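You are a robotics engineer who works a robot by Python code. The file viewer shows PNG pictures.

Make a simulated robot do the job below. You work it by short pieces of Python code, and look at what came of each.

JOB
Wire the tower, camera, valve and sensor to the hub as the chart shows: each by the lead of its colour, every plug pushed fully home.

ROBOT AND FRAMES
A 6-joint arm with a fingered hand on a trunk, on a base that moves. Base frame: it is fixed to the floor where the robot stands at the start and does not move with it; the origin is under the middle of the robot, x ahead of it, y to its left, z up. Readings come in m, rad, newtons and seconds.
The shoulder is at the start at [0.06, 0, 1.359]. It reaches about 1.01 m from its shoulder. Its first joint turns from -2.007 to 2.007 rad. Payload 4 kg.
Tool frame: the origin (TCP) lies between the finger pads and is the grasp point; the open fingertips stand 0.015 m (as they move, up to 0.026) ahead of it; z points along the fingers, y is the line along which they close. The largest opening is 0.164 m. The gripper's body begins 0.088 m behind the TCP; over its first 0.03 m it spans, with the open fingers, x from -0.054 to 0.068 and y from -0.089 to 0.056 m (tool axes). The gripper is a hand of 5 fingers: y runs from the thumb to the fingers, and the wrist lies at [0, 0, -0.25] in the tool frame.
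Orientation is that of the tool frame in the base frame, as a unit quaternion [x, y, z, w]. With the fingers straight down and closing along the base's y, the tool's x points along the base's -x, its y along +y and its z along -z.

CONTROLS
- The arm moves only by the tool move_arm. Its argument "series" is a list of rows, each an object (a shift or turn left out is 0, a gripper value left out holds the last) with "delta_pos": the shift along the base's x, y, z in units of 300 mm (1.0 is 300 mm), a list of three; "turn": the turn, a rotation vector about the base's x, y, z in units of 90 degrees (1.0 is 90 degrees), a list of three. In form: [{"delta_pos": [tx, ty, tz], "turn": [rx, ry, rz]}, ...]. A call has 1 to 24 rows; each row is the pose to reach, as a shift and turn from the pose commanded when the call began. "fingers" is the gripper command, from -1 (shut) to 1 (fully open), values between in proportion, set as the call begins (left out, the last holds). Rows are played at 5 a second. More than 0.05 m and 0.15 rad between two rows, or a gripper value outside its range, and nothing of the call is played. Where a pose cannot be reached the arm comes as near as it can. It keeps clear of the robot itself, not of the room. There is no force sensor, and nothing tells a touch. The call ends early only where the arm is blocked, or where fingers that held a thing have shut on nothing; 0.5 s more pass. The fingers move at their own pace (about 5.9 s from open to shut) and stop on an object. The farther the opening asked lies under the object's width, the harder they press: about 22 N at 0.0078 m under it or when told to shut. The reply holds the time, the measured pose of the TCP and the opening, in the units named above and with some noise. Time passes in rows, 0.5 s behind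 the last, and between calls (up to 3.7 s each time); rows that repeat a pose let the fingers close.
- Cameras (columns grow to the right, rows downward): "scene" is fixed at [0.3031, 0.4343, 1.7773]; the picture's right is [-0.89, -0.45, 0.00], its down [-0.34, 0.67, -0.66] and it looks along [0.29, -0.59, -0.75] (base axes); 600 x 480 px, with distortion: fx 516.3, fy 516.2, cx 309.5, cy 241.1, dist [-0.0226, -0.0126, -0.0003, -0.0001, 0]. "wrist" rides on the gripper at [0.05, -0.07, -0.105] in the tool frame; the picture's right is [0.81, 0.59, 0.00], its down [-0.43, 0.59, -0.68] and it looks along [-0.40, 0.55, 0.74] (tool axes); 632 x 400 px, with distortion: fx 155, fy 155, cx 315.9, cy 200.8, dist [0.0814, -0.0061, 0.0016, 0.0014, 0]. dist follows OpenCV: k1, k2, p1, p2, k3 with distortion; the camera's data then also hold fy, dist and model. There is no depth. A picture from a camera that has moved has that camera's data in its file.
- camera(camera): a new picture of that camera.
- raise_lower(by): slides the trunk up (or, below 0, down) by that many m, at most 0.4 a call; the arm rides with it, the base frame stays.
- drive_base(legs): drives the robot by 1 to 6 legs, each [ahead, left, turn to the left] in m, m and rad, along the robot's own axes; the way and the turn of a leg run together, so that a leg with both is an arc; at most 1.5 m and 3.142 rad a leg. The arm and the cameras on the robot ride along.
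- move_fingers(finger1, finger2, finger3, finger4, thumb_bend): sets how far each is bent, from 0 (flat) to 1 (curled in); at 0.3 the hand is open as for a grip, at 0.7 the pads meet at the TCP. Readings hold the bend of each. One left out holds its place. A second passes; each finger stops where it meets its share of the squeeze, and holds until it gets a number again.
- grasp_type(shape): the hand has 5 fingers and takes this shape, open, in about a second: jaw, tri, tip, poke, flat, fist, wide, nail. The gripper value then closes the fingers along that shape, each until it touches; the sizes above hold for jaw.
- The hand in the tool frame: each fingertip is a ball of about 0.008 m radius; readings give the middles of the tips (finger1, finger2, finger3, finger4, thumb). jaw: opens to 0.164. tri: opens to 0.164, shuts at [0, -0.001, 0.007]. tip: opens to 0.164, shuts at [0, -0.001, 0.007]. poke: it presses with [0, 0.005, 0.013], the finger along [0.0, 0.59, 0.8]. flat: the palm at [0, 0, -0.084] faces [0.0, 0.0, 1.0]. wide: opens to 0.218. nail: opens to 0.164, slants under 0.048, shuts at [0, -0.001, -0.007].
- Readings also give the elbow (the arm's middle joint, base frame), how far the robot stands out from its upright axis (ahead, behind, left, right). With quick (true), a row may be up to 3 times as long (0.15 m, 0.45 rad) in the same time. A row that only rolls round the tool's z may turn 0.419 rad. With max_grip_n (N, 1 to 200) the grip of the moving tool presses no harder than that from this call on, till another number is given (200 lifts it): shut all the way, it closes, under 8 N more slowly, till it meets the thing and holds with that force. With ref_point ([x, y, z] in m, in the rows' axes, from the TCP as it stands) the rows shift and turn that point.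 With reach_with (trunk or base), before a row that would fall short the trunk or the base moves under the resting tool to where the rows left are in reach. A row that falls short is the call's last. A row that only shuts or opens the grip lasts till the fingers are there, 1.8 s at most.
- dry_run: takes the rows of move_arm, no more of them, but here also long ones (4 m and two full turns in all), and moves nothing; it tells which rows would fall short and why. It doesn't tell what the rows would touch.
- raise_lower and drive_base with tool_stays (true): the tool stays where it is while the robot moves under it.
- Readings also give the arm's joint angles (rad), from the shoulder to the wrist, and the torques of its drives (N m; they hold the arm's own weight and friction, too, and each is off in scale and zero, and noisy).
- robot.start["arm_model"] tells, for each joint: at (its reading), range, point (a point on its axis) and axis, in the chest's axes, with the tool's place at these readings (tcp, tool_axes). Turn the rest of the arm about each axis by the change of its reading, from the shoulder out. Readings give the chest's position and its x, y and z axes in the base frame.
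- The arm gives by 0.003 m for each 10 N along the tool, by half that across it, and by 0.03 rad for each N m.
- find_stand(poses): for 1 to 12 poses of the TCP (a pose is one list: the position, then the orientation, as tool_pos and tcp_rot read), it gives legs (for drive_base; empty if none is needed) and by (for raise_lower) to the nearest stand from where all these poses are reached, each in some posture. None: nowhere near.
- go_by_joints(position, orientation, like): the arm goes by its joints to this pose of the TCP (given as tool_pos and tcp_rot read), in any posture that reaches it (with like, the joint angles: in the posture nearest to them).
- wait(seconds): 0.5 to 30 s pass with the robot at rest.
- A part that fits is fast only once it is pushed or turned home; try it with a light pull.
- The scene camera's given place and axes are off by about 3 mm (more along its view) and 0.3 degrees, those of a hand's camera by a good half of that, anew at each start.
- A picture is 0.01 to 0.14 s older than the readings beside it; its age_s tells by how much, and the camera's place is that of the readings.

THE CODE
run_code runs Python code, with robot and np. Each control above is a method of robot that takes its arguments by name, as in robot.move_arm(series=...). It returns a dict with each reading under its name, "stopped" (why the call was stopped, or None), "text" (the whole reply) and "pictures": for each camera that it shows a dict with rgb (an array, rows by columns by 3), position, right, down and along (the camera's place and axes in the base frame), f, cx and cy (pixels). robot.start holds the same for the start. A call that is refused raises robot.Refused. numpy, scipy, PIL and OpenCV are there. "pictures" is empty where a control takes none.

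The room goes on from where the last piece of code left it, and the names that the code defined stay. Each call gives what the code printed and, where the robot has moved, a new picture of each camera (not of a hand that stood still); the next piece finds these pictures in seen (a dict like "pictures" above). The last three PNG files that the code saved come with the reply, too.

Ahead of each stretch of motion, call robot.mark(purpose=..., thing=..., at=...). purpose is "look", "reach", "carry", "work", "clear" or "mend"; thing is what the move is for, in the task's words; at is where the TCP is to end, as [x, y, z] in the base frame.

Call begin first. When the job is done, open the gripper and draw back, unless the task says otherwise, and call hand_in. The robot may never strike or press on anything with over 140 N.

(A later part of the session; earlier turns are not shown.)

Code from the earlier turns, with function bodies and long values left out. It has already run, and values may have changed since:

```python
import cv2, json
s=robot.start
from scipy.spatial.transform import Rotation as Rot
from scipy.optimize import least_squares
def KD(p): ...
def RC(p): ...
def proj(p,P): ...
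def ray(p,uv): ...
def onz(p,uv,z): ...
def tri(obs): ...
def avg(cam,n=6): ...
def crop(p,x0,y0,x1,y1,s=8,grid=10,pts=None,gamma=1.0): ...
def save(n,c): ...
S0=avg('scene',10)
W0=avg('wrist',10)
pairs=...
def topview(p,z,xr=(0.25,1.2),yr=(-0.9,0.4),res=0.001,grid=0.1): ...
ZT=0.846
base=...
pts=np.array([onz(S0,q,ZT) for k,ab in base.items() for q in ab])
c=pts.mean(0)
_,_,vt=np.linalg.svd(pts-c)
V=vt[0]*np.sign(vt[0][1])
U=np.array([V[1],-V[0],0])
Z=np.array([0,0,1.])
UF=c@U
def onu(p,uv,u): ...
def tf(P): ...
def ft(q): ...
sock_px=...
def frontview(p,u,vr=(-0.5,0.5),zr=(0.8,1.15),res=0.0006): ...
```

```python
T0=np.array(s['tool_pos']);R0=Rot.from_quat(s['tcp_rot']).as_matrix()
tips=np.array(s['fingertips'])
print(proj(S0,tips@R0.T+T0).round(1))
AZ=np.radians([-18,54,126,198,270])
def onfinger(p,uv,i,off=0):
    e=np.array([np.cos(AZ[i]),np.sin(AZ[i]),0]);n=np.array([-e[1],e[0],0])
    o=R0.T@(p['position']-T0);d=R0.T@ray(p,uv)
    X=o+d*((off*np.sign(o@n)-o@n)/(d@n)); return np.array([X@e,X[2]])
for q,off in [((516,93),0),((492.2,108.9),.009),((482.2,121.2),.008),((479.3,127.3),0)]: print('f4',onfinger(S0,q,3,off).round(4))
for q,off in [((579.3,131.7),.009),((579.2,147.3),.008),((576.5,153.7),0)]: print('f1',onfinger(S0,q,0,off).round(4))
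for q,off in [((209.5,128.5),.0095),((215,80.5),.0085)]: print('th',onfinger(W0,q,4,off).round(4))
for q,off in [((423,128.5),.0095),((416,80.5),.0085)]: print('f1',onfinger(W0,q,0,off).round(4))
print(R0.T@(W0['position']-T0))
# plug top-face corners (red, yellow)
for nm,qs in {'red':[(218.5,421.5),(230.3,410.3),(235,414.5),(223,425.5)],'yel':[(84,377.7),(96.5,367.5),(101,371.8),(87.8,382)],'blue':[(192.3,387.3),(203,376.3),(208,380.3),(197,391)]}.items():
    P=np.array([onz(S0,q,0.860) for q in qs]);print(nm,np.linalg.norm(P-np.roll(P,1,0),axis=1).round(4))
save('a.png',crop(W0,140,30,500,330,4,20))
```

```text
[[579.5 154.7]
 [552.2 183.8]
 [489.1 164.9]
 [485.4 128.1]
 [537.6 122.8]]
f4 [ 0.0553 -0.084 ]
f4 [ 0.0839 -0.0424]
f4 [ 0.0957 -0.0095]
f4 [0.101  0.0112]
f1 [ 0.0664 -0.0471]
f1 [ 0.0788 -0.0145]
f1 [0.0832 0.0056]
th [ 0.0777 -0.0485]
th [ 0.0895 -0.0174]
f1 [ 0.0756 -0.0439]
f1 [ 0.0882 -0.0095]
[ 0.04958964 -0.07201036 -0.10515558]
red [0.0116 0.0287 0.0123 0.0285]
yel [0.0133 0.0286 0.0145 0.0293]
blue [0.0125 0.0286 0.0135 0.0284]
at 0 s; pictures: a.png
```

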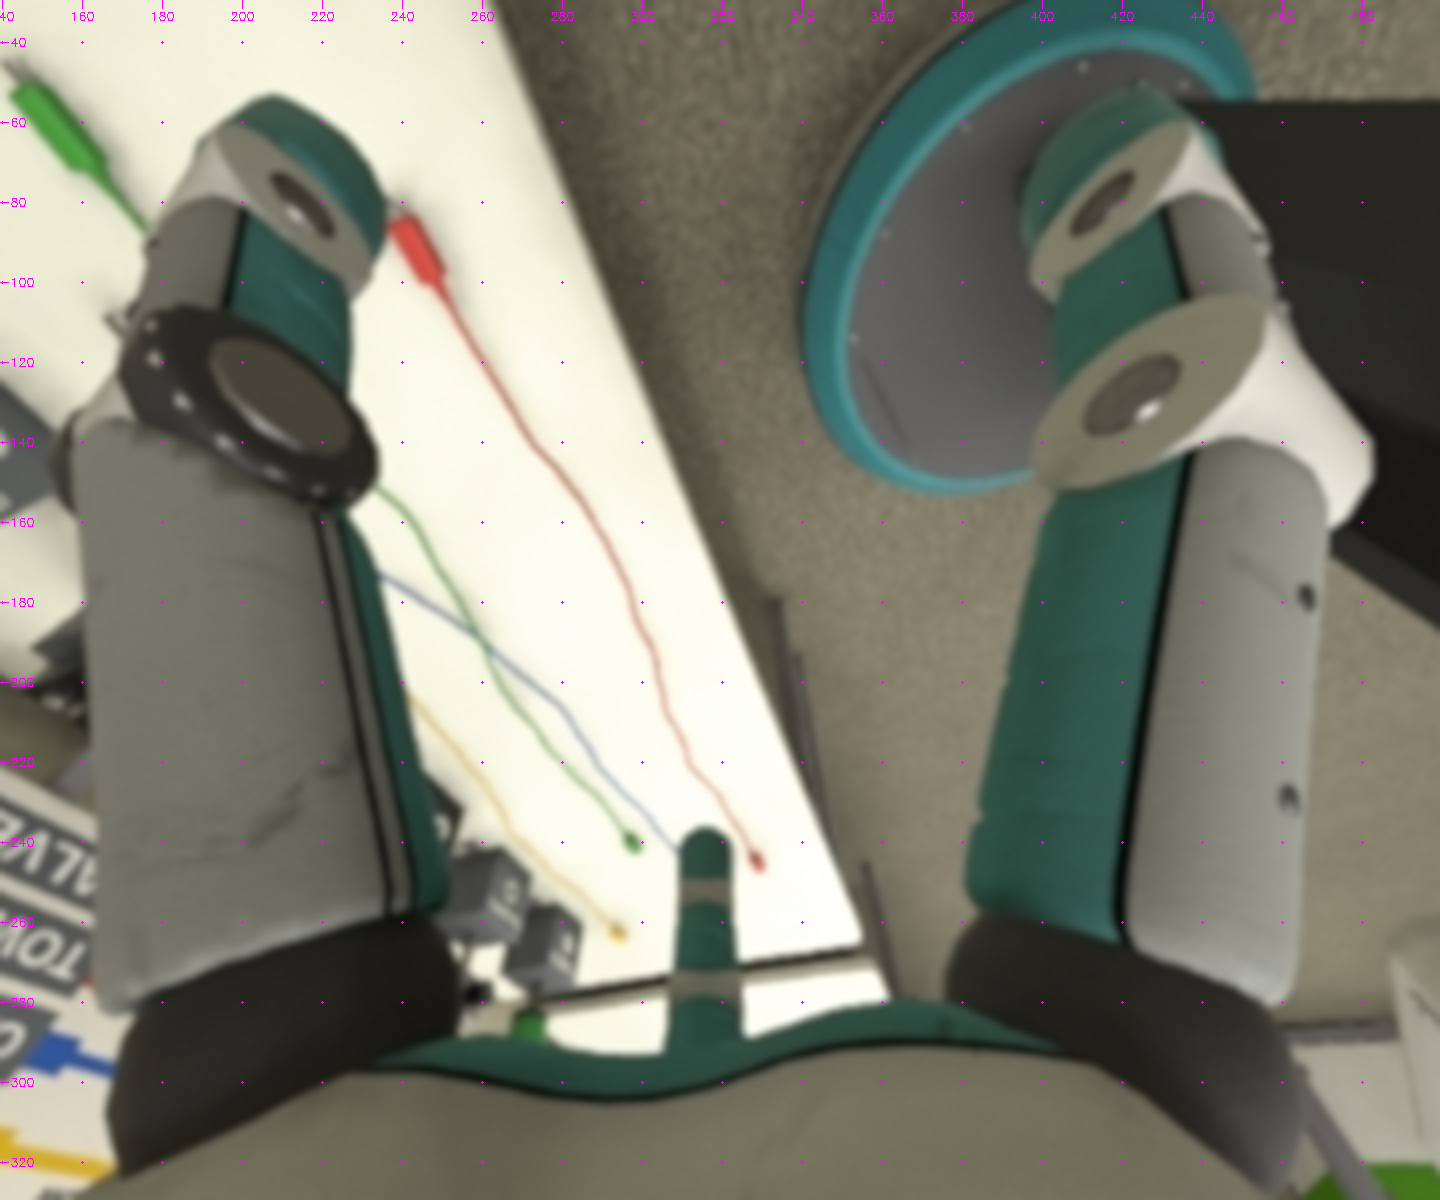

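```python
AM=s['arm_model'];JI=[0,1,3,4,5,6]
def fk(q):
    R=np.eye(3);t=np.zeros(3);pts=[]
    for i in JI:
        a=np.array(AM['axis'][i]);a=a/np.linalg.norm(a);p=np.array(AM['point'][i]);pts.append(R@p+t)
        Ri=Rot.from_rotvec(a*(q[i]-AM['at'][i])).as_matrix()
        t=R@(p-Ri@p)+t;R=R@Ri
    return R@np.array(AM['tcp'])+t,R@np.array(AM['tool_axes']).T,np.array(pts)
LO=np.array(AM['range'])[JI,0];HI=np.array(AM['range'])[JI,1]
def ik(P,R,chest,q0):
    def full(x): q=np.zeros(7);q[JI]=x;return q
    def f(x):
        p,r,_=fk(full(x));return np.r_[p+chest-P,0.3*Rot.from_matrix(r@R.T).as_rotvec()]
    o=least_squares(f,np.clip(np.array(q0)[JI],LO+1e-3,HI-1e-3),bounds=(LO,HI))
    return full(o.x),np.linalg.norm(o.fun)
def Rnose(a,th):
    a=np.array(a,float);z=np.sin(th)*a-np.cos(th)*Z;x=np.cos(th)*a+np.sin(th)*Z
    return np.stack([x,np.cross(z,x),z],1)
plug_px={'yL':(93.3,376.2),'yR':(331,192.3),'gL':(217.5,341.7),'gR':(416.3,172.8),'bL':(200.7,385.2),'bR':(379,180.6),'rL':(227.3,419.7),'rR':(440.7,216)}
plug0={k:onz(S0,q,0.853) for k,q in plug_px.items()}
sock0={k:onu(S0,q,UF) for k,q in sock_px.items()}
for k in plug0: print(k,tf(plug0[k]).round(3))
for chest in [np.array([0.125,-0.036,1.36]),np.array([0.125,-0.02,1.26])]:
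    print(chest)
    for k,P in plug0.items():
        q,e=ik(P,Rnose(V if k[1]=='L' else -V,np.radians(27)),chest,[0,0.8,0,1.2,0,1,1.5]);print(k,q.round(2),round(e,4))
    for k,P in sock0.items():
        q,e=ik(P-0.02*U,Rnose(U,np.radians(27)),chest,[0,0.8,0,1.2,0,1,1.5]);print(k,q.round(2),round(e,4))
```

```text
yL [0.792 0.447 0.853]
yR [ 0.792 -0.257  0.853]
gL [0.673 0.232 0.853]
gR [ 0.673 -0.471  0.853]
bL [0.624 0.316 0.853]
bR [ 0.728 -0.378  0.853]
rL [0.536 0.327 0.853]
rR [ 0.535 -0.378  0.853]
[ 0.125 -0.036  1.36 ]
yL [-0.2   1.6   0.    0.68  0.64  0.74  0.02] 0.0
yR [ 0.62  1.51  0.    0.83 -0.43  0.79  3.  ] 0.0689
gL [ 0.07  1.2   0.    1.65  1.21  0.49 -0.94] 0.0
gR [ 0.96  1.41  0.    1.06 -0.67  0.51  3.  ] 0.0259
bL [-0.12  1.18  0.    1.72  1.48  0.43 -1.02] 0.0
bR [ 0.81  1.42  0.    1.02 -0.55  0.61  3.  ] 0.0461
rL [-0.23  1.13  0.    1.95  1.97  0.44 -1.44] 0.0
rR [ 1.07  1.14  0.    1.65 -0.72  0.26  3.  ] 0.0795
tower [-0.33  1.32  0.    1.17 -0.82  0.36  2.91] 0.0
camera [-0.09  1.19  0.    1.46 -1.1   0.17  3.  ] 0.0119
A [ 0.17  1.13  0.    1.64  0.46 -0.11  1.21] 0.0
B [ 0.27  1.13  0.    1.65  0.05 -0.11  1.53] 0.0
C [ 0.37  1.13  0.    1.65 -0.35 -0.11  1.84] 0.0
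D [ 0.46  1.14  0.    1.62 -0.78 -0.12  2.18] 0.0
valve [ 0.72  1.21  0.    1.44  1.28  0.2  -0.1 ] 0.0
sensor [0.94 1.38 0.   1.04 0.72 0.43 0.3 ] 0.0
[ 0.125 -0.02   1.26 ]
yL [-0.18  1.31  0.    0.98  0.65  0.74 -0.01] 0.0
yR [ 0.63  1.23  0.    1.09 -0.44  0.78  3.  ] 0.0602
gL [ 0.11  0.95  0.    1.81  1.04  0.55 -0.77] 0.0
gR [ 0.97  1.18  0.    1.24 -0.68  0.54  3.  ] 0.0135
bL [-0.09  0.92  0.    1.89  1.25  0.46 -0.81] 0.0
bR [ 0.82  1.18  0.    1.21 -0.57  0.64  3.  ] 0.0348
rL [-0.19  0.84  0.    2.13  1.69  0.42 -1.18] 0.0
rR [ 1.06  0.89  0.    1.81 -0.73  0.31  3.  ] 0.06
tower [-0.3   1.08  0.    1.36 -0.71  0.4   2.77] 0.0
camera [-0.07  0.94  0.    1.65 -1.    0.19  2.88] 0.0
A [ 0.2   0.89  0.    1.77 -1.29  0.04  2.93] 0.0
B [0.3  0.89 0.   1.78 0.97 0.01 0.59] 0.0
C [0.39 0.89 0.   1.77 1.28 0.05 0.19] 0.0
D [0.49 0.91 0.   1.73 1.18 0.1  0.2 ] 0.0
valve [0.74 0.99 0.   1.54 0.86 0.27 0.31] 0.0
sensor [0.95 1.18 0.   1.15 0.61 0.52 0.41] 0.0
at 0 s; pictures: none, as the robot has not moved
```

```python
LOG=[]
def show(r,full=False):
    global last
    last=r; LOG.append({k:v for k,v in r.items() if k!='pictures'})
    print('t',r['time'],'stop',r['stopped'],'pos',r['tool_pos'],'rot',r['tcp_rot'],'w',r['gripper_width'],r['shape'],'bend',r['bend'])
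    print(' tips',r['fingertips']);print(' q',r['joint angles'],'tau',r['joint torques'],'chest',r['chest position'])
    if full: print(r['text'])
    return r
robot.mark(purpose='reach',thing='plug of the yellow lead',at=[float(x) for x in plug0['yR']])
r=show(robot.move_fingers(finger1=1.0,finger2=0.66,finger3=0.70,finger4=0.9,thumb_bend=0.55),True)
```

```text
t 2.0 stop None pos [0.2777, -0.3915, 1.2022] rot [0.0, 1.0, -0.001, 0.001] w 0.0222 fingers bend [0.68, 0.62, 0.57, 0.68, 0.55]
 tips [[0.0153, -0.0056, 0.003], [0.0137, 0.0186, 0.0079], [-0.0176, 0.0249, 0.0123], [-0.0151, -0.0054, 0.0029], [-0.0001, -0.039, 0.0069]]
 q [1.061, 0.236, 0.0, 2.063, 0.0, 0.843, -2.632] tau [0.56, -14.16, 0.1, -8.89, -0.07, 0.08, 0.04] chest [-0.0001, -0.0004, 1.3595]
time: 2.0
tool_pos: [0.2777, -0.3915, 1.2022]
tcp_rot: [0.0, 1.0, -0.001, 0.001]
gripper_width: 0.0222
shape: fingers
bend: [0.68, 0.62, 0.57, 0.68, 0.55]
fingertips: [[0.0153, -0.0056, 0.003], [0.0137, 0.0186, 0.0079], [-0.0176, 0.0249, 0.0123], [-0.0151, -0.0054, 0.0029], [-0.0001, -0.039, 0.0069]]
joint angles: [1.061, 0.236, 0.0, 2.063, 0.0, 0.843, -2.632]
joint torques: [0.56, -14.16, 0.1, -8.89, -0.07, 0.08, 0.04]
elbow: [0.119, -0.1031, 1.6926]
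trunk travel left (down, up): [-0.887, 0.103]
robot x, y, heading: [0.0003, -0.0025, 0.001]
stands out: [0.342, 0.308, 0.308, 0.488]
chest position: [-0.0001, -0.0004, 1.3595]
chest axes: [[1.0, 0.0, -0.0004], [0.0, 1.0, 0.0005], [0.0004, -0.0005, 1.0]]
at 2 s; pictures: scene, wrist
```

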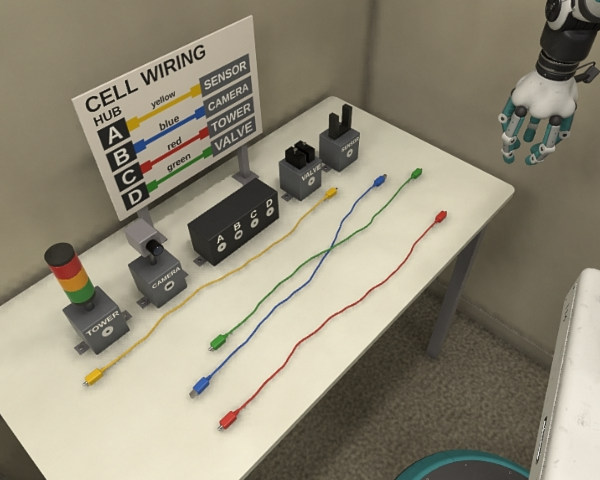

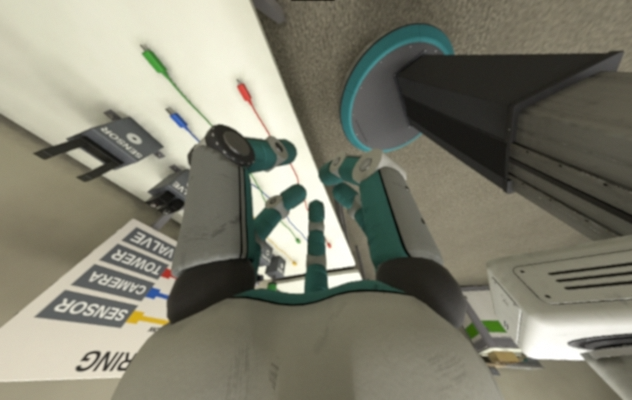

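```python
r=show(robot.wait(seconds=1.0))
S1=avg('scene',4);W1=avg('wrist',8)
save('a.png',crop(W1,160,90,480,330,5,20));save('b.png',crop(S1,480,60,600,190,8))
print(Rot.from_quat(r['tcp_rot']).as_matrix().T@(W1['position']-r['tool_pos']),W1['position'])
```

```text
t 3.0 stop None pos [0.2777, -0.3915, 1.2022] rot [0.0, 1.0, -0.001, 0.001] w 0.0267 fingers bend [0.75, 0.66, 0.68, 0.75, 0.55]
 tips [[0.0062, 0.0009, -0.005], [0.01, 0.0132, 0.0071], [-0.0062, 0.0099, 0.0079], [-0.0052, 0.0001, -0.0045], [-0.0001, -0.039, 0.0069]]
 q [1.061, 0.236, 0.0, 2.063, 0.0, 0.843, -2.632] tau [0.84, -14.37, 0.65, -8.75, -0.05, 0.08, 0.07] chest [-0.0002, -0.0004, 1.3595]
[ 0.04958984 -0.07201016 -0.10505558] [ 0.2279 -0.4633  1.3073]
at 3 s; pictures: scene, wrist, a.png, b.png
```

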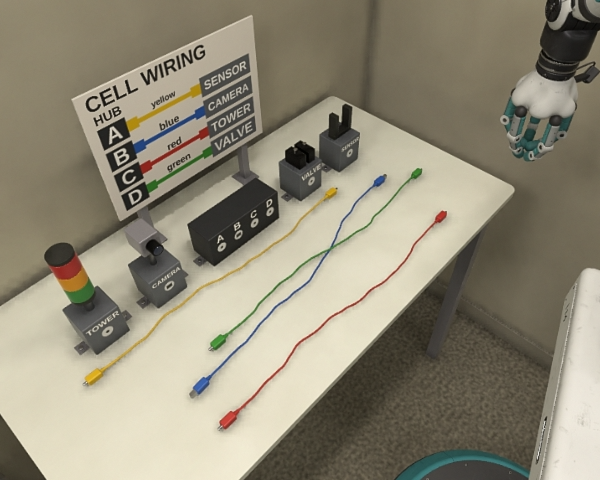

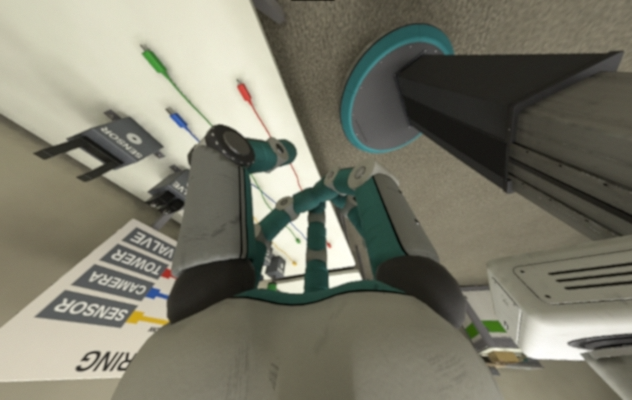

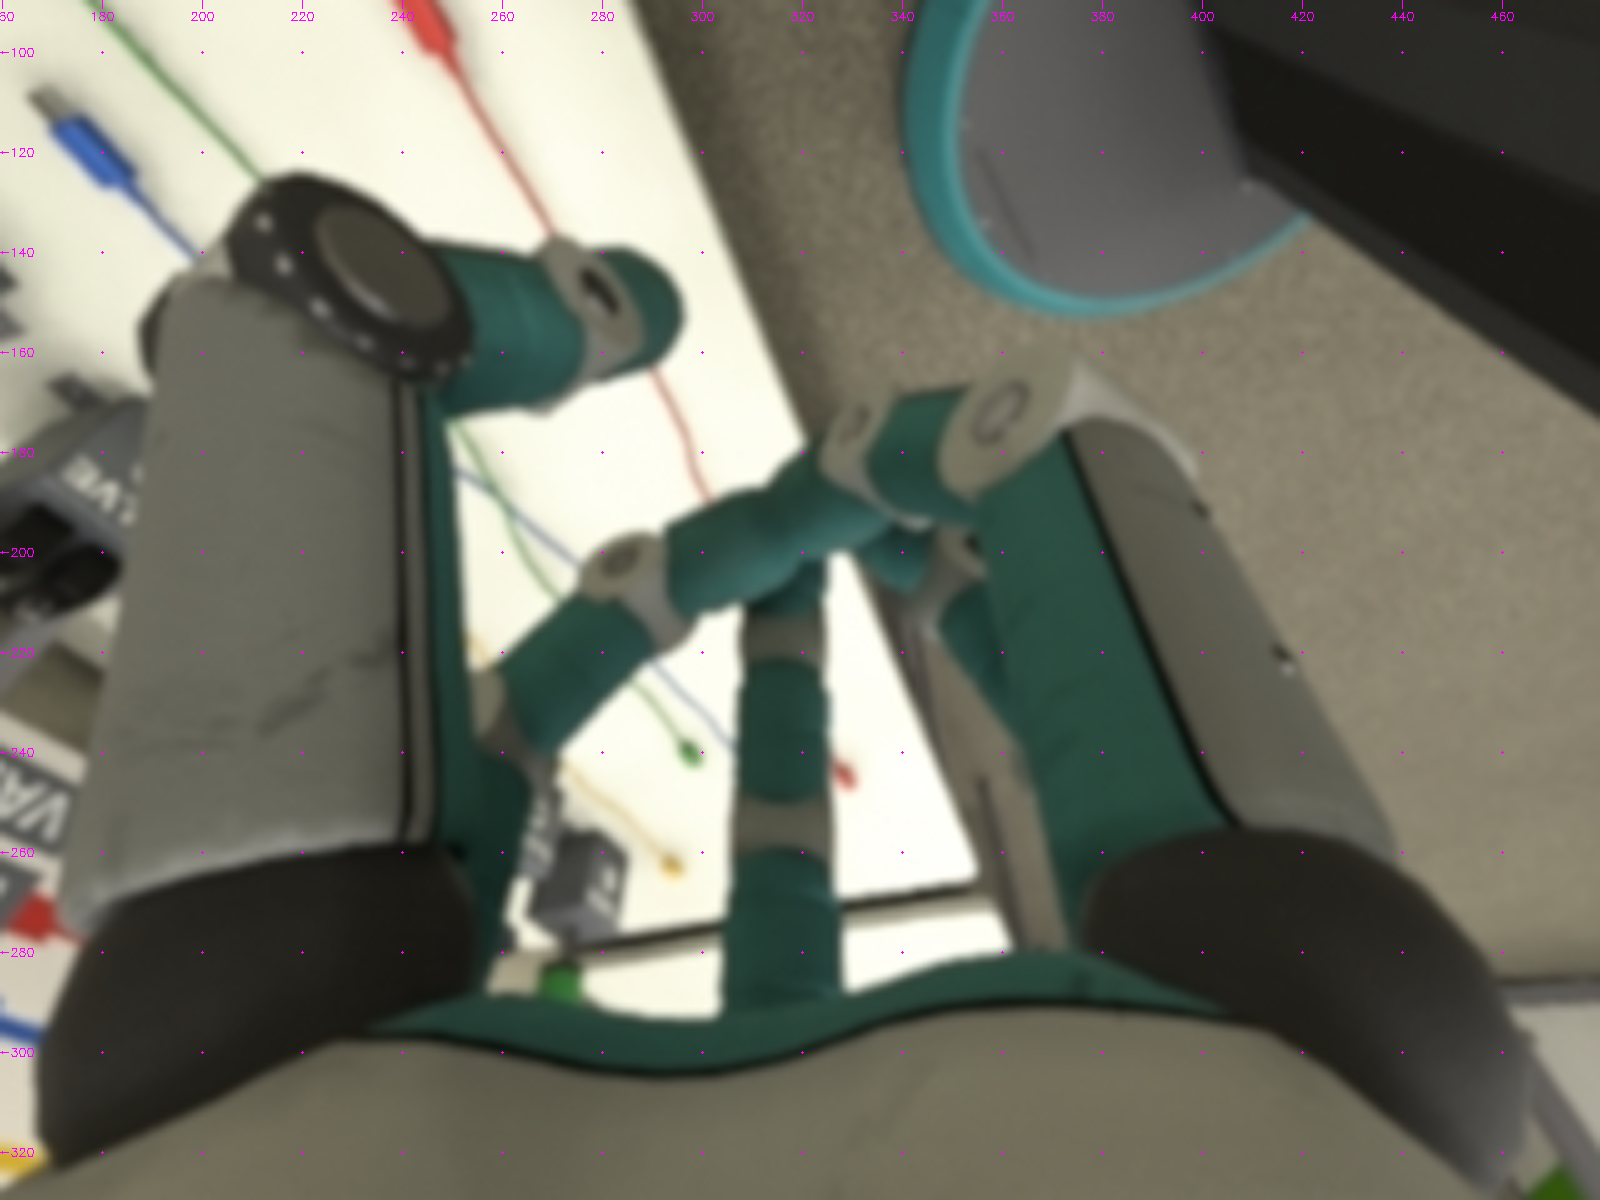

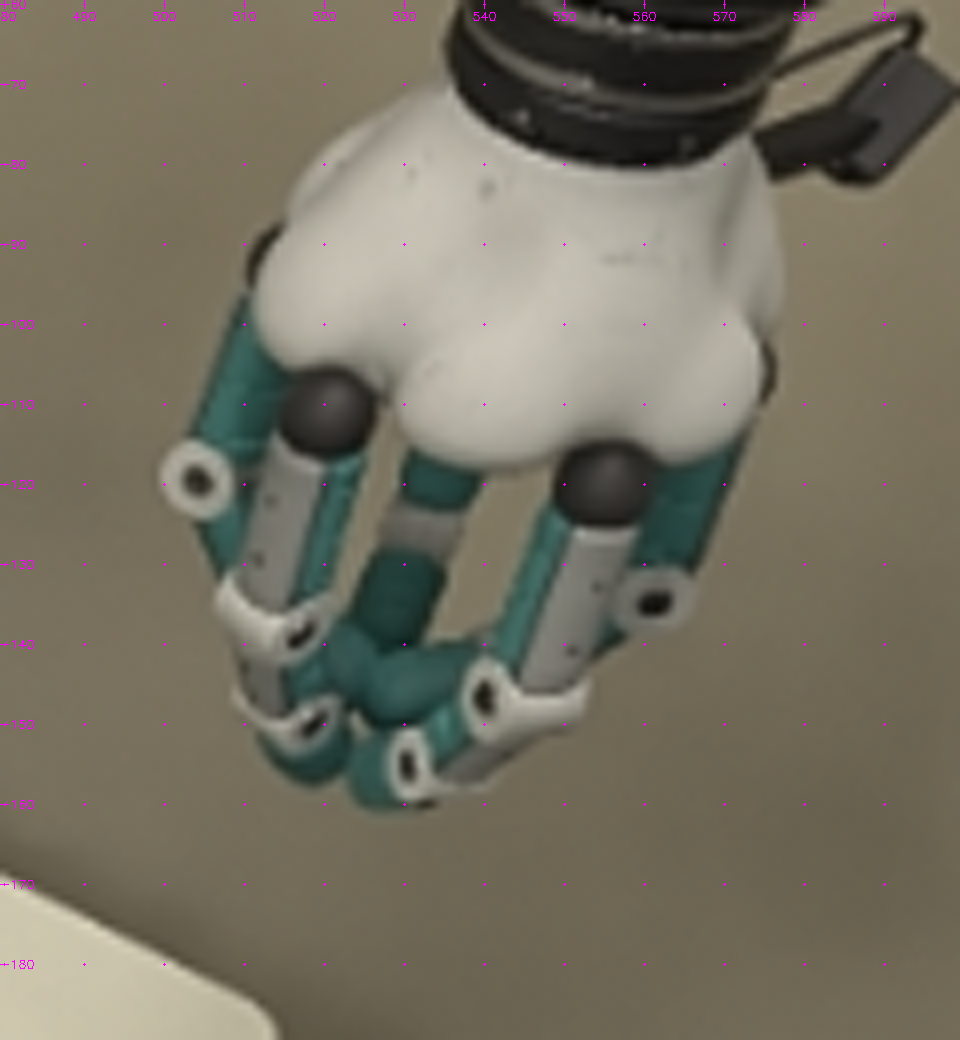

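```python
def Rg(a,th,phin,roll=0):
    return Rot.from_rotvec(np.array(a)*roll).as_matrix()@Rnose(a,th)@Rot.from_rotvec([0,0,-phin]).as_matrix()
LO0,HI0=LO.copy(),HI.copy()
LO[-1]=-6;HI[-1]=6
for bu,bv,cz in [(0.09,0.02,0.96),(0.11,0.05,0.96)]:
    chest=ft([bu,bv,cz]);print(chest)
    for k,P in plug0.items():
        sg=1 if k[1]=='L' else -1
        q,e=ik(P,Rg(sg*V,np.radians(35),np.radians(18)),chest,[0.3,0.5,0,1.5,sg*0.5,1,1.25-sg*1.5]);print(k,q.round(2),round(e,4))
    for k,P in sock0.items():
        q,e=ik(P-0.02*U,Rg(U,np.radians(35),np.radians(18)),chest,[0.3,0.5,0,1.5,0,0.6,1.25]);print(k,q.round(2),round(e,4))
LO,HI=LO0.copy(),HI0.copy()
T0=np.array(last['tool_pos'])
for q,off in [((236.3,142.8),.0095),((279.5,147.8),.0085)]: print('th',onfinger(W1,q,4,off).round(4))
for q,off in [((359.5,172.3),.0095),((329.8,174.5),.0085)]: print('f1',onfinger(W1,q,0,off).round(4))
for q,off in [((283.5,201.3),.0085)]: print('f4',onfinger(W1,q,3,off).round(4))
print(proj(W1,np.array(last['fingertips'])@R0.T+T0).round(1))
print(proj(S1,np.array(last['fingertips'])@R0.T+T0).round(1))
```

```text
[ 0.0920193  -0.00569635  0.96      ]
yL [-0.11  0.91  0.    0.98  0.64  1.09 -0.18] 0.0
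yR [ 0.51  0.78  0.    1.2  -0.67  1.11  2.89] 0.0
gL [ 0.18  0.42  0.    1.78  0.74  1.01 -0.65] 0.0
gR [ 0.89  0.71  0.    1.32 -0.67  0.86  2.61] 0.0
bL [ 0.    0.34  0.    1.9   0.79  0.89 -0.55] 0.0
bR [ 0.72  0.72  0.    1.31 -0.69  0.95  2.76] 0.0
rL [-0.08  0.15  0.    2.16  0.86  0.79 -0.57] 0.0
rR [ 0.89  0.29  0.    1.98 -0.84  0.68  2.84] 0.0
tower [-0.29  0.63  0.    1.36 -0.51  0.69  2.15] 0.0
camera [-0.06  0.44  0.    1.65 -0.41  0.5   1.91] 0.0
A [ 0.21  0.37  0.    1.77 -0.11  0.4   1.41] 0.0
B [0.31 0.36 0.   1.77 0.04 0.4  1.2 ] 0.0
C [0.4  0.37 0.   1.76 0.17 0.41 1.  ] 0.0
D [0.5  0.39 0.   1.73 0.29 0.44 0.81] 0.0
valve [0.75 0.53 0.   1.53 0.49 0.58 0.45] 0.0
sensor [0.95 0.77 0.   1.12 0.51 0.81 0.31] 0.0
[0.11954259 0.0175946  0.96      ]
yL [-0.08  0.8   0.    1.16  0.67  1.04 -0.26] 0.0
yR [ 0.56  0.75  0.    1.26 -0.68  1.06  2.87] 0.0
gL [ 0.24  0.37  0.    1.86  0.74  1.02 -0.71] 0.0
gR [ 0.94  0.72  0.    1.31 -0.66  0.83  2.55] 0.0
bL [ 0.05  0.28  0.    1.99  0.8   0.89 -0.61] 0.0
bR [ 0.77  0.7   0.    1.33 -0.69  0.92  2.71] 0.0
rL [-0.03  0.08  0.    2.25  0.86  0.81 -0.62] 0.0
rR [ 0.97  0.3   0.    1.97 -0.84  0.64  2.77] 0.0
tower [-0.27  0.54  0.    1.51 -0.53  0.63  2.17] 0.0
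camera [-0.02  0.37  0.    1.76 -0.4   0.45  1.87] 0.0
A [ 0.26  0.31  0.    1.84 -0.02  0.38  1.29] 0.0
B [0.37 0.32 0.   1.84 0.13 0.38 1.06] 0.0
C [0.46 0.33 0.   1.81 0.27 0.41 0.86] 0.0
D [0.56 0.36 0.   1.77 0.38 0.44 0.68] 0.0
valve [0.81 0.52 0.   1.54 0.53 0.61 0.36] 0.0
sensor [1.01 0.79 0.   1.1  0.53 0.85 0.26] 0.0
th [ 0.0696 -0.0438]
th [ 0.0522 -0.0146]
f1 [ 0.0474 -0.0364]
f1 [ 0.0253 -0.0098]
f4 [ 0.0277 -0.0102]
[[324.9 194.1]
 [335.  192. ]
 [318.8 197. ]
 [313.5 199. ]
 [288.6 155.7]]
[[534.1 145.5]
 [532.8 155.5]
 [523.7 152.1]
 [527.6 143.6]
 [532.5 137.4]]
at 3 s; pictures: none, as the robot has not moved
```

```python
r=show(robot.move_fingers(finger1=0.64,finger2=0.64,finger3=0.59,finger4=1.0,thumb_bend=0.59))
r=show(robot.drive_base(legs=[[0.105,0.01,0.0]]),True)
S2=avg('scene',6);W2=avg('wrist',8);rS2=r
save('a.png',crop(W2,160,90,480,330,5,20));save('b.png',crop(S2,420,30,580,190,8))
```

```text
t 4.3 stop None pos [0.2777, -0.3915, 1.2022] rot [0.0, 1.0, -0.001, 0.001] w 0.0167 fingers bend [0.64, 0.64, 0.6, 0.93, 0.59]
 tips [[0.0201, -0.0063, 0.0072], [0.0117, 0.0161, 0.0066], [-0.0169, 0.0237, 0.0068], [0.0187, 0.0059, -0.0344], [0.0011, -0.0315, 0.0072]]
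 q [1.061, 0.236, 0.0, 2.063, 0.0, 0.843, -2.632] tau [0.99, -14.5, 0.75, -8.63, -0.01, 0.05, 0.05] chest [-0.0002, -0.0004, 1.3595]
t 6.1 stop None pos [0.3841, -0.3815, 1.2024] rot [0.001, 1.0, -0.001, 0.0] w 0.0164 fingers bend [0.64, 0.64, 0.59, 1.0, 0.59]
 tips [[0.0201, -0.0063, 0.0072], [0.0117, 0.0161, 0.0066], [-0.0178, 0.0248, 0.0073], [0.0201, 0.0068, -0.0466], [0.0011, -0.0315, 0.0072]]
 q [1.061, 0.234, 0.0, 2.063, 0.0, 0.845, -2.632] tau [1.0, -14.5, 0.36, -8.85, -0.18, 0.11, 0.03] chest [0.1067, 0.0076, 1.3594]
time: 6.1
tool_pos: [0.3841, -0.3815, 1.2024]
tcp_rot: [0.001, 1.0, -0.001, 0.0]
gripper_width: 0.0164
shape: fingers
bend: [0.64, 0.64, 0.59, 1.0, 0.59]
fingertips: [[0.0201, -0.0063, 0.0072], [0.0117, 0.0161, 0.0066], [-0.0178, 0.0248, 0.0073], [0.0201, 0.0068, -0.0466], [0.0011, -0.0315, 0.0072]]
joint angles: [1.061, 0.234, 0.0, 2.063, 0.0, 0.845, -2.632]
joint torques: [1.0, -14.5, 0.36, -8.85, -0.18, 0.11, 0.03]
elbow: [0.223, -0.0947, 1.6912]
trunk travel left (down, up): [-0.887, 0.103]
robot x, y, heading: [0.1021, 0.0085, 0.002]
stands out: [0.338, 0.31, 0.308, 0.488]
chest position: [0.1067, 0.0076, 1.3594]
chest axes: [[1.0, -0.0017, -0.0008], [0.0017, 1.0, 0.0004], [0.0008, -0.0004, 1.0]]
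at 6 s; pictures: scene, wrist, a.png, b.png
```

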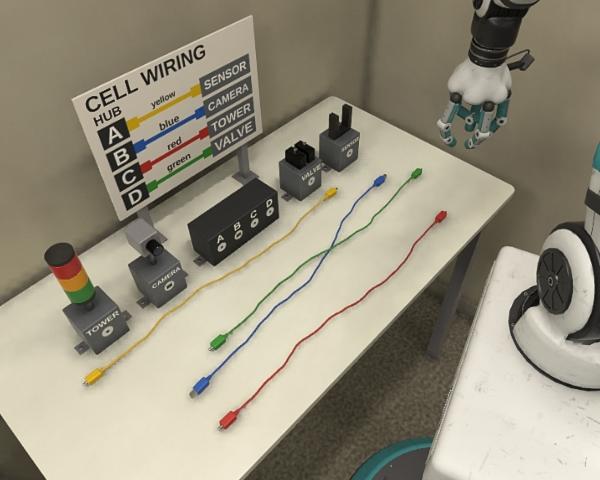

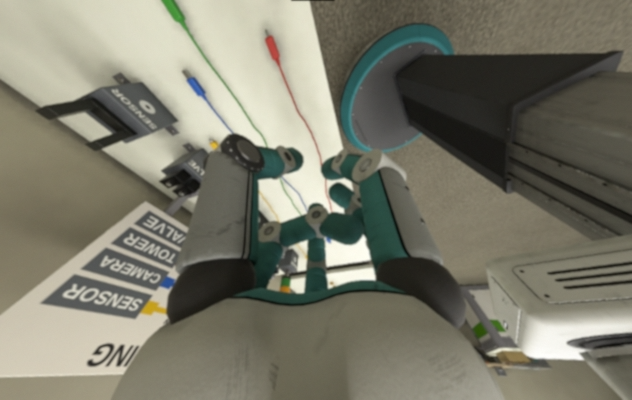

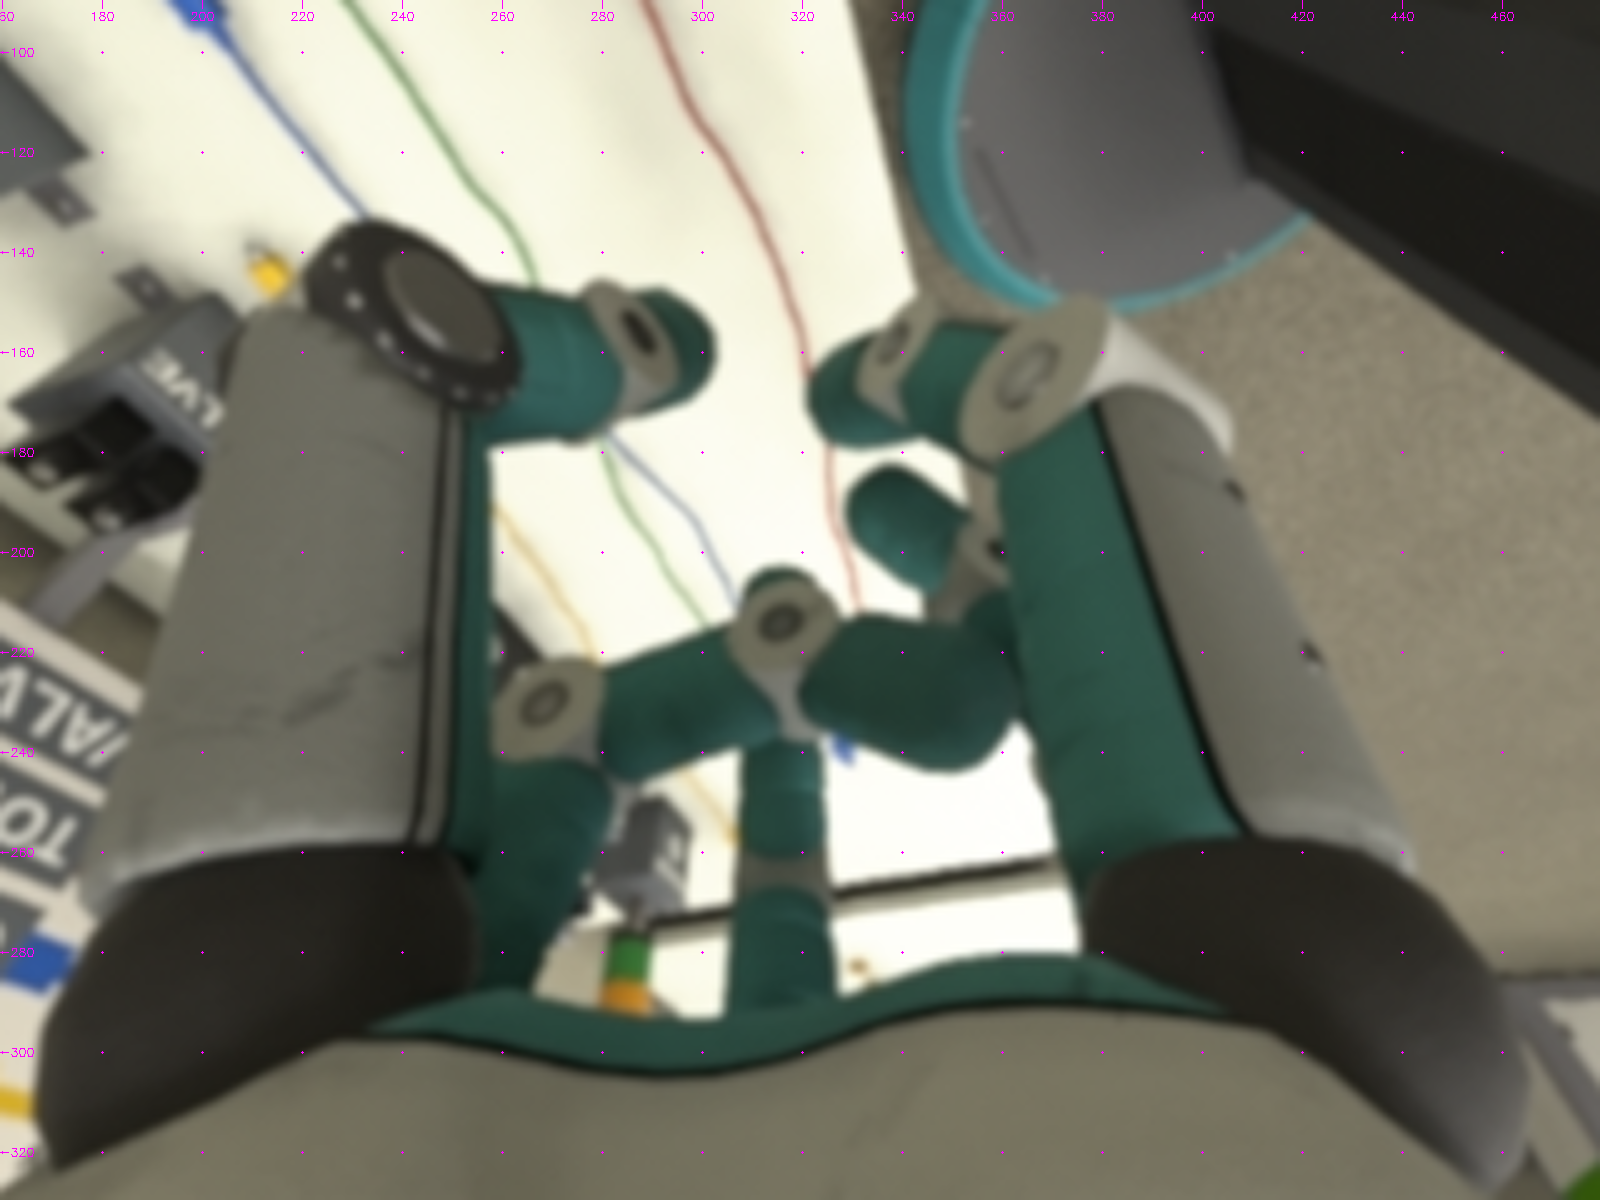

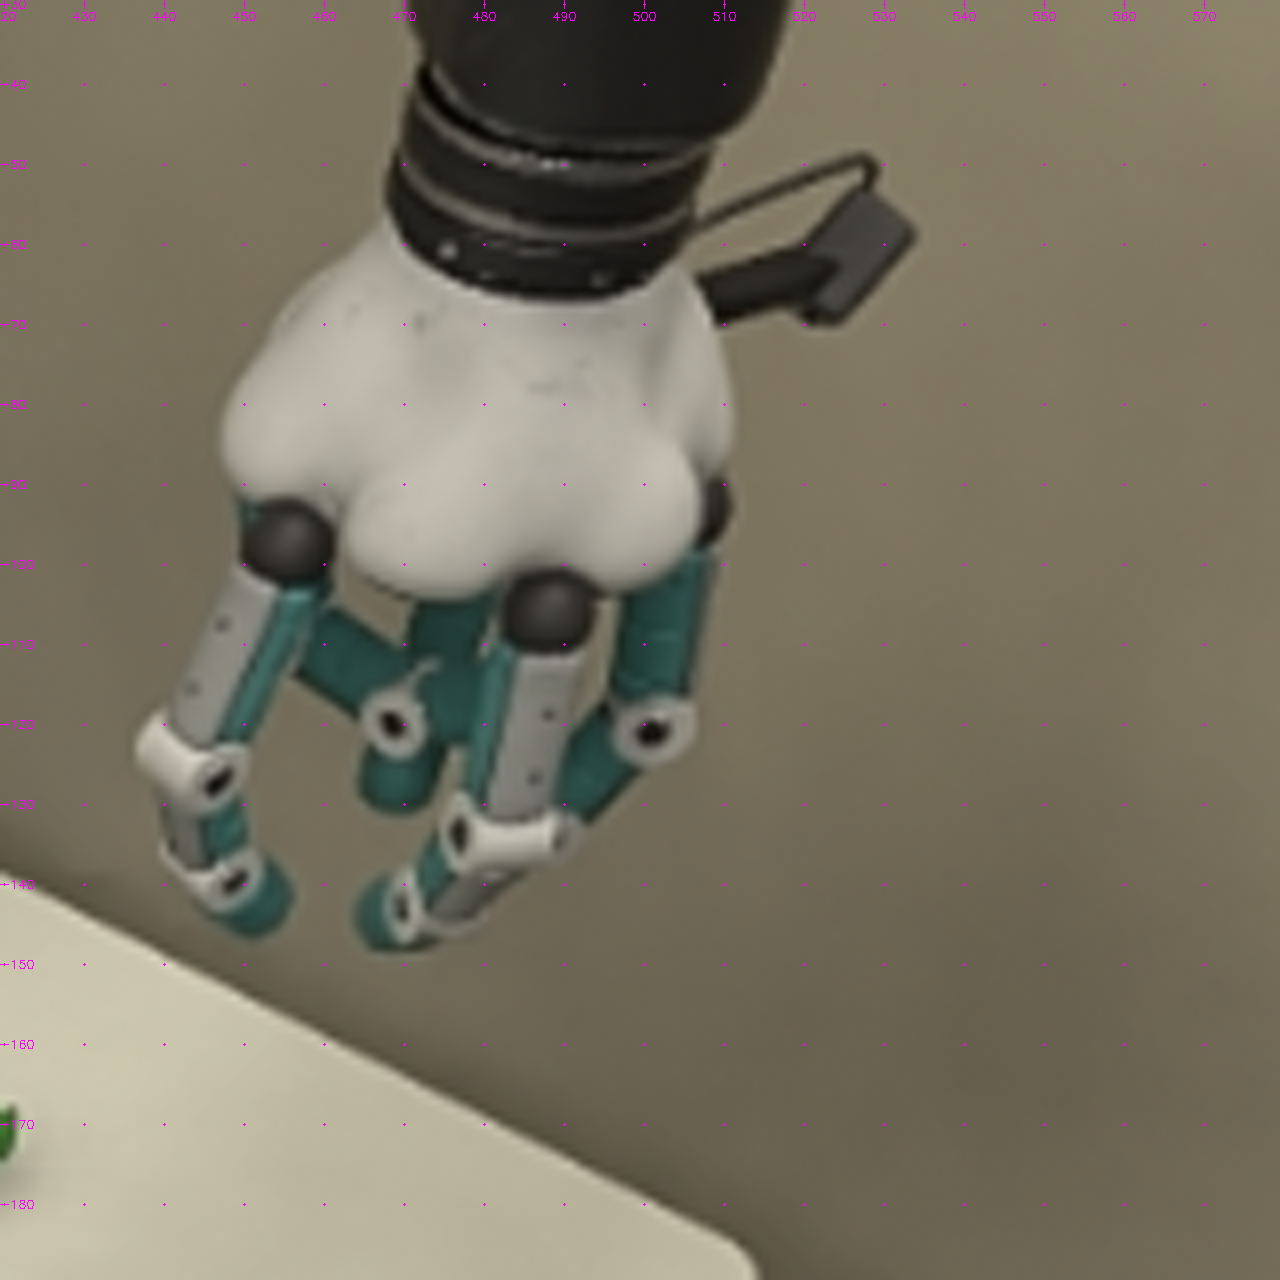

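```python
from scipy.spatial.transform import Slerp
from scipy.interpolate import PchipInterpolator
def pose(r=None):
    r=r or last; return np.array(r['tool_pos']),Rot.from_quat(r['tcp_rot']).as_matrix()
cmdP,cmdR=pose()
def mkrows(way,step=0.035,rstep=0.13,ease=True,nmin=1):
    Ps=np.array([cmdP]+[w[0] for w in way]);Rs=Rot.from_matrix(np.array([cmdR]+[w[1] for w in way]))
    c=[max(np.linalg.norm(Ps[i+1]-Ps[i])/(way[i][2] if len(way[i])>2 else step),(Rs[i+1]*Rs[i].inv()).magnitude()/rstep,1e-3) for i in range(len(way))]
    t=np.r_[0,np.cumsum(c)];n=max(nmin,int(np.ceil(t[-1]-1e-6)))
    f=PchipInterpolator(t,Ps);sl=Slerp(t,Rs)
    while True:
        w=np.ones(n)
        if ease and n>=4: w[0]=.6;w[-1]=.5
        ts=np.minimum(np.cumsum(w)/w.sum()*t[-1],t[-1])
        P=f(ts);R=sl(ts)
        dP=np.linalg.norm(np.diff(np.vstack([cmdP,P]),axis=0),axis=1).max()
        Ra=Rot.concatenate([Rs[0],R]);dR=(Ra[1:]*Ra[:-1].inv()).magnitude().max()
        if dP<0.048 and dR<0.147: break
        n+=1
    return P,R
def ser(P,R): return [{'delta_pos':((p-cmdP)/0.3).tolist(),'turn':((R[i]*Rot.from_matrix(cmdR).inv()).as_rotvec()/(np.pi/2)).tolist()} for i,p in enumerate(P)]
def go(way,step=0.035,rstep=0.13,dry=False,nmin=1,quiet=False,**kw):
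    global cmdP,cmdR,last
    P,R=mkrows(way,step,rstep,nmin=nmin)
    if dry:
        idx=np.unique(np.linspace(0,len(P)-1,min(24,len(P))).round().astype(int))
        print(len(P),'rows',robot.dry_run(series=ser(P[idx],R[idx]))['text']);return
    k=int(np.ceil(len(P)/24))
    for idx in np.array_split(np.arange(len(P)),k):
        r=robot.move_arm(series=ser(P[idx],R[idx]),**kw)
        cmdP,cmdR=P[idx[-1]].copy(),R[int(idx[-1])].as_matrix()
        if r['stopped']: print('STOPPED',r['text']);break
    if quiet: last=r;LOG.append({k:v for k,v in r.items() if k!='pictures'})
    else: show(r)
    p,Rm=pose();print(' rows',len(P),'err mm uvz',(tf(p-cmdP)*1e3).round(1),'mrad',(Rot.from_matrix(Rm@cmdR.T).as_rotvec()*1e3).round(1))
    return r
TH=np.radians(42);PHN=np.radians(18)
def adir(deg): return np.cos(np.radians(deg))*U+np.sin(np.radians(deg))*V
def RG(deg,th=None,roll=0): return Rg(adir(deg),TH if th is None else th,PHN,roll)
SH={}
def shot(name,n=6,scene=True):
    w=avg('wrist',n);w['r']=dict(LOG[-1]);w.pop('all');SH[name]=w
    if scene: sc=avg('scene',n);sc.pop('all');sc['r']=w['r'];SH[name+'_s']=sc
    return w
W0['r']={k:v for k,v in s.items() if k!='pictures'};W1['r']=LOG[1];W2['r']=LOG[3];S0['r']=W0['r'];S1['r']=LOG[1];S2['r']=LOG[3]
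SH.update(w0=W0,w1=W1,w2=W2,w0_s=S0,w1_s=S1,w2_s=S2)
hov=plug0['gL']-0.03*V+0.09*Z
Rh=RG(90);Rm=Slerp([0,1],Rot.from_matrix([cmdR,Rh]))(0.6).as_matrix()
mid=ft([0.62,0.0,1.02])
go([(mid,Rm),(hov,Rh)],dry=True)
q=last['joint angles']
P,R=mkrows([(mid,Rm),(hov,Rh)])
for i in range(0,len(P),2): q,e=ik(P[i],R[i].as_matrix(),np.array(last['chest position']),q);print(q.round(2),round(e,4))
def simcam(P,R):
    p0,r0=pose(W2['r']);c=dict(W2)
    c['position']=P+R@r0.T@(W2['position']-p0)
    for k in('right','down','along'): c[k]=R@r0.T@W2[k]
    return c
for P,R in[(mid,Rm),(hov,Rh)]: print({k:proj(simcam(P,R),v)[0].round() for k,v in sock0.items()},proj(simcam(P,R),plug0['gL']))
```

```text
17 rows every row is in reach
fingertips at the last pose, as now bent (base frame): [[0.694, 0.027, 0.95], [0.717, 0.02, 0.949], [0.728, -0.003, 0.932], [0.697, -0.008, 0.992], [0.672, 0.013, 0.932]]
[ 1.02  0.27  0.    2.06  0.    0.84 -2.54] 0.0
[ 0.91  0.4   0.    2.01  0.05  0.85 -2.28] 0.0
[ 0.81  0.53  0.    1.95  0.13  0.87 -2.06] 0.0
[ 0.72  0.65  0.    1.89  0.25  0.88 -1.88] 0.0
[ 0.64  0.76  0.    1.82  0.39  0.89 -1.73] 0.0
[ 0.56  0.86  0.    1.77  0.55  0.88 -1.6 ] 0.0
[ 0.48  0.95  0.    1.72  0.74  0.87 -1.49] 0.0
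[ 0.39  1.03  0.    1.7   0.97  0.84 -1.4 ] 0.0
[ 0.32  1.09  0.    1.68  1.15  0.82 -1.36] 0.0
{'tower': array([373., 220.]), 'camera': array([339., 226.]), 'A': array([292., 234.]), 'B': array([271., 238.]), 'C': array([246., 243.]), 'D': array([214., 249.]), 'valve': array([ 59., 280.]), 'sensor': array([-257.,  340.])} [[357.26021326 170.23090358]]
{'tower': array([381., 191.]), 'camera': array([333., 242.]), 'A': array([265., 316.]), 'B': array([231., 354.]), 'C': array([189., 403.]), 'D': array([133., 467.]), 'valve': array([-56., 665.]), 'sensor': array([  9468., -10198.])} [[289.00206586 158.70078446]]
at 6 s; pictures: scene, wrist
```

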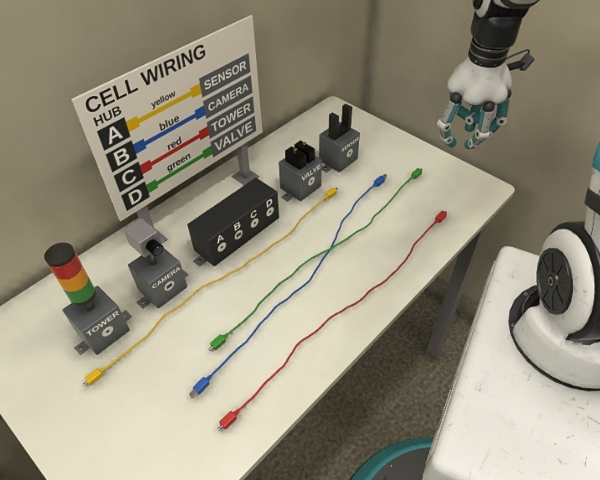

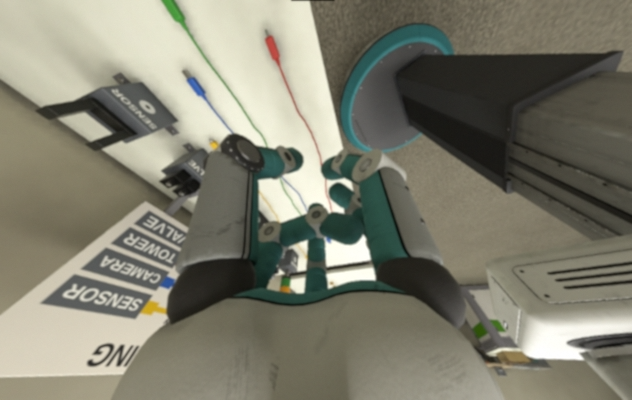

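```python
def mark(p,t,at): robot.mark(purpose=p,thing=t,at=[round(float(x),4) for x in at])
mark('reach','left plug of the green lead',plug0['gL'])
show(robot.move_fingers(finger1=0.82))
go([(mid,Rm)],step=0.04);shot('m1')
go([(hov,Rh)],step=0.04);w=shot('h1')
save('a.png',crop(SH['m1'],160,90,480,330,5,20));save('b.png',crop(w,160,90,480,330,5,20));save('c.png',crop(SH['h1_s'],160,200,340,380,7))
```

```text
t 7.2 stop None pos [0.3842, -0.3826, 1.203] rot [0.001, 1.0, -0.001, 0.001] w 0.0226 fingers bend [0.8, 0.64, 0.59, 1.0, 0.59]
 tips [[-0.0062, 0.0021, -0.0106], [0.0117, 0.0161, 0.0066], [-0.0178, 0.0248, 0.0073], [0.0201, 0.0068, -0.0466], [0.0011, -0.0315, 0.0072]]
 q [1.063, 0.234, 0.0, 2.065, 0.0, 0.843, -2.634] tau [0.51, -14.44, 0.15, -8.63, -0.12, 0.02, 0.04] chest [0.1048, 0.0092, 1.3581]
t 9.6 stop None pos [0.5928, -0.1712, 1.0208] rot [0.422, 0.876, 0.205, -0.109] w 0.0254 fingers bend [0.82, 0.64, 0.59, 1.0, 0.59]
 tips [[-0.0097, 0.004, -0.0117], [0.0117, 0.0161, 0.0066], [-0.0178, 0.0248, 0.0073], [0.0201, 0.0068, -0.0466], [0.0011, -0.0315, 0.0072]]
 q [0.597, 0.812, 0.0, 1.799, 0.489, 0.887, -1.653] tau [0.43, -21.55, 0.51, -5.71, 0.29, 0.51, 0.05] chest [0.1071, 0.0093, 1.3588]
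 rows 9 err mm uvz [-3.  -0.4  0.8] mrad [ 0.9  0.6 -2.9]
t 11.8 stop None pos [0.6984, 0.0079, 0.9444] rot [0.649, 0.672, 0.317, -0.166] w 0.0254 fingers bend [0.82, 0.64, 0.59, 1.0, 0.59]
 tips [[-0.0097, 0.004, -0.0117], [0.0117, 0.0161, 0.0066], [-0.0178, 0.0248, 0.0073], [0.0201, 0.0068, -0.0466], [0.0011, -0.0315, 0.0072]]
 q [0.321, 1.07, 0.0, 1.698, 1.159, 0.819, -1.372] tau [0.85, -23.12, 0.28, -4.73, 0.18, 0.93, 0.08] chest [0.1077, 0.0111, 1.358]
 rows 6 err mm uvz [-3.9 -1.   1.4] mrad [-2.6 -3.6 -0.4]
at 12 s; pictures: scene, wrist, a.png, b.png, c.png
```

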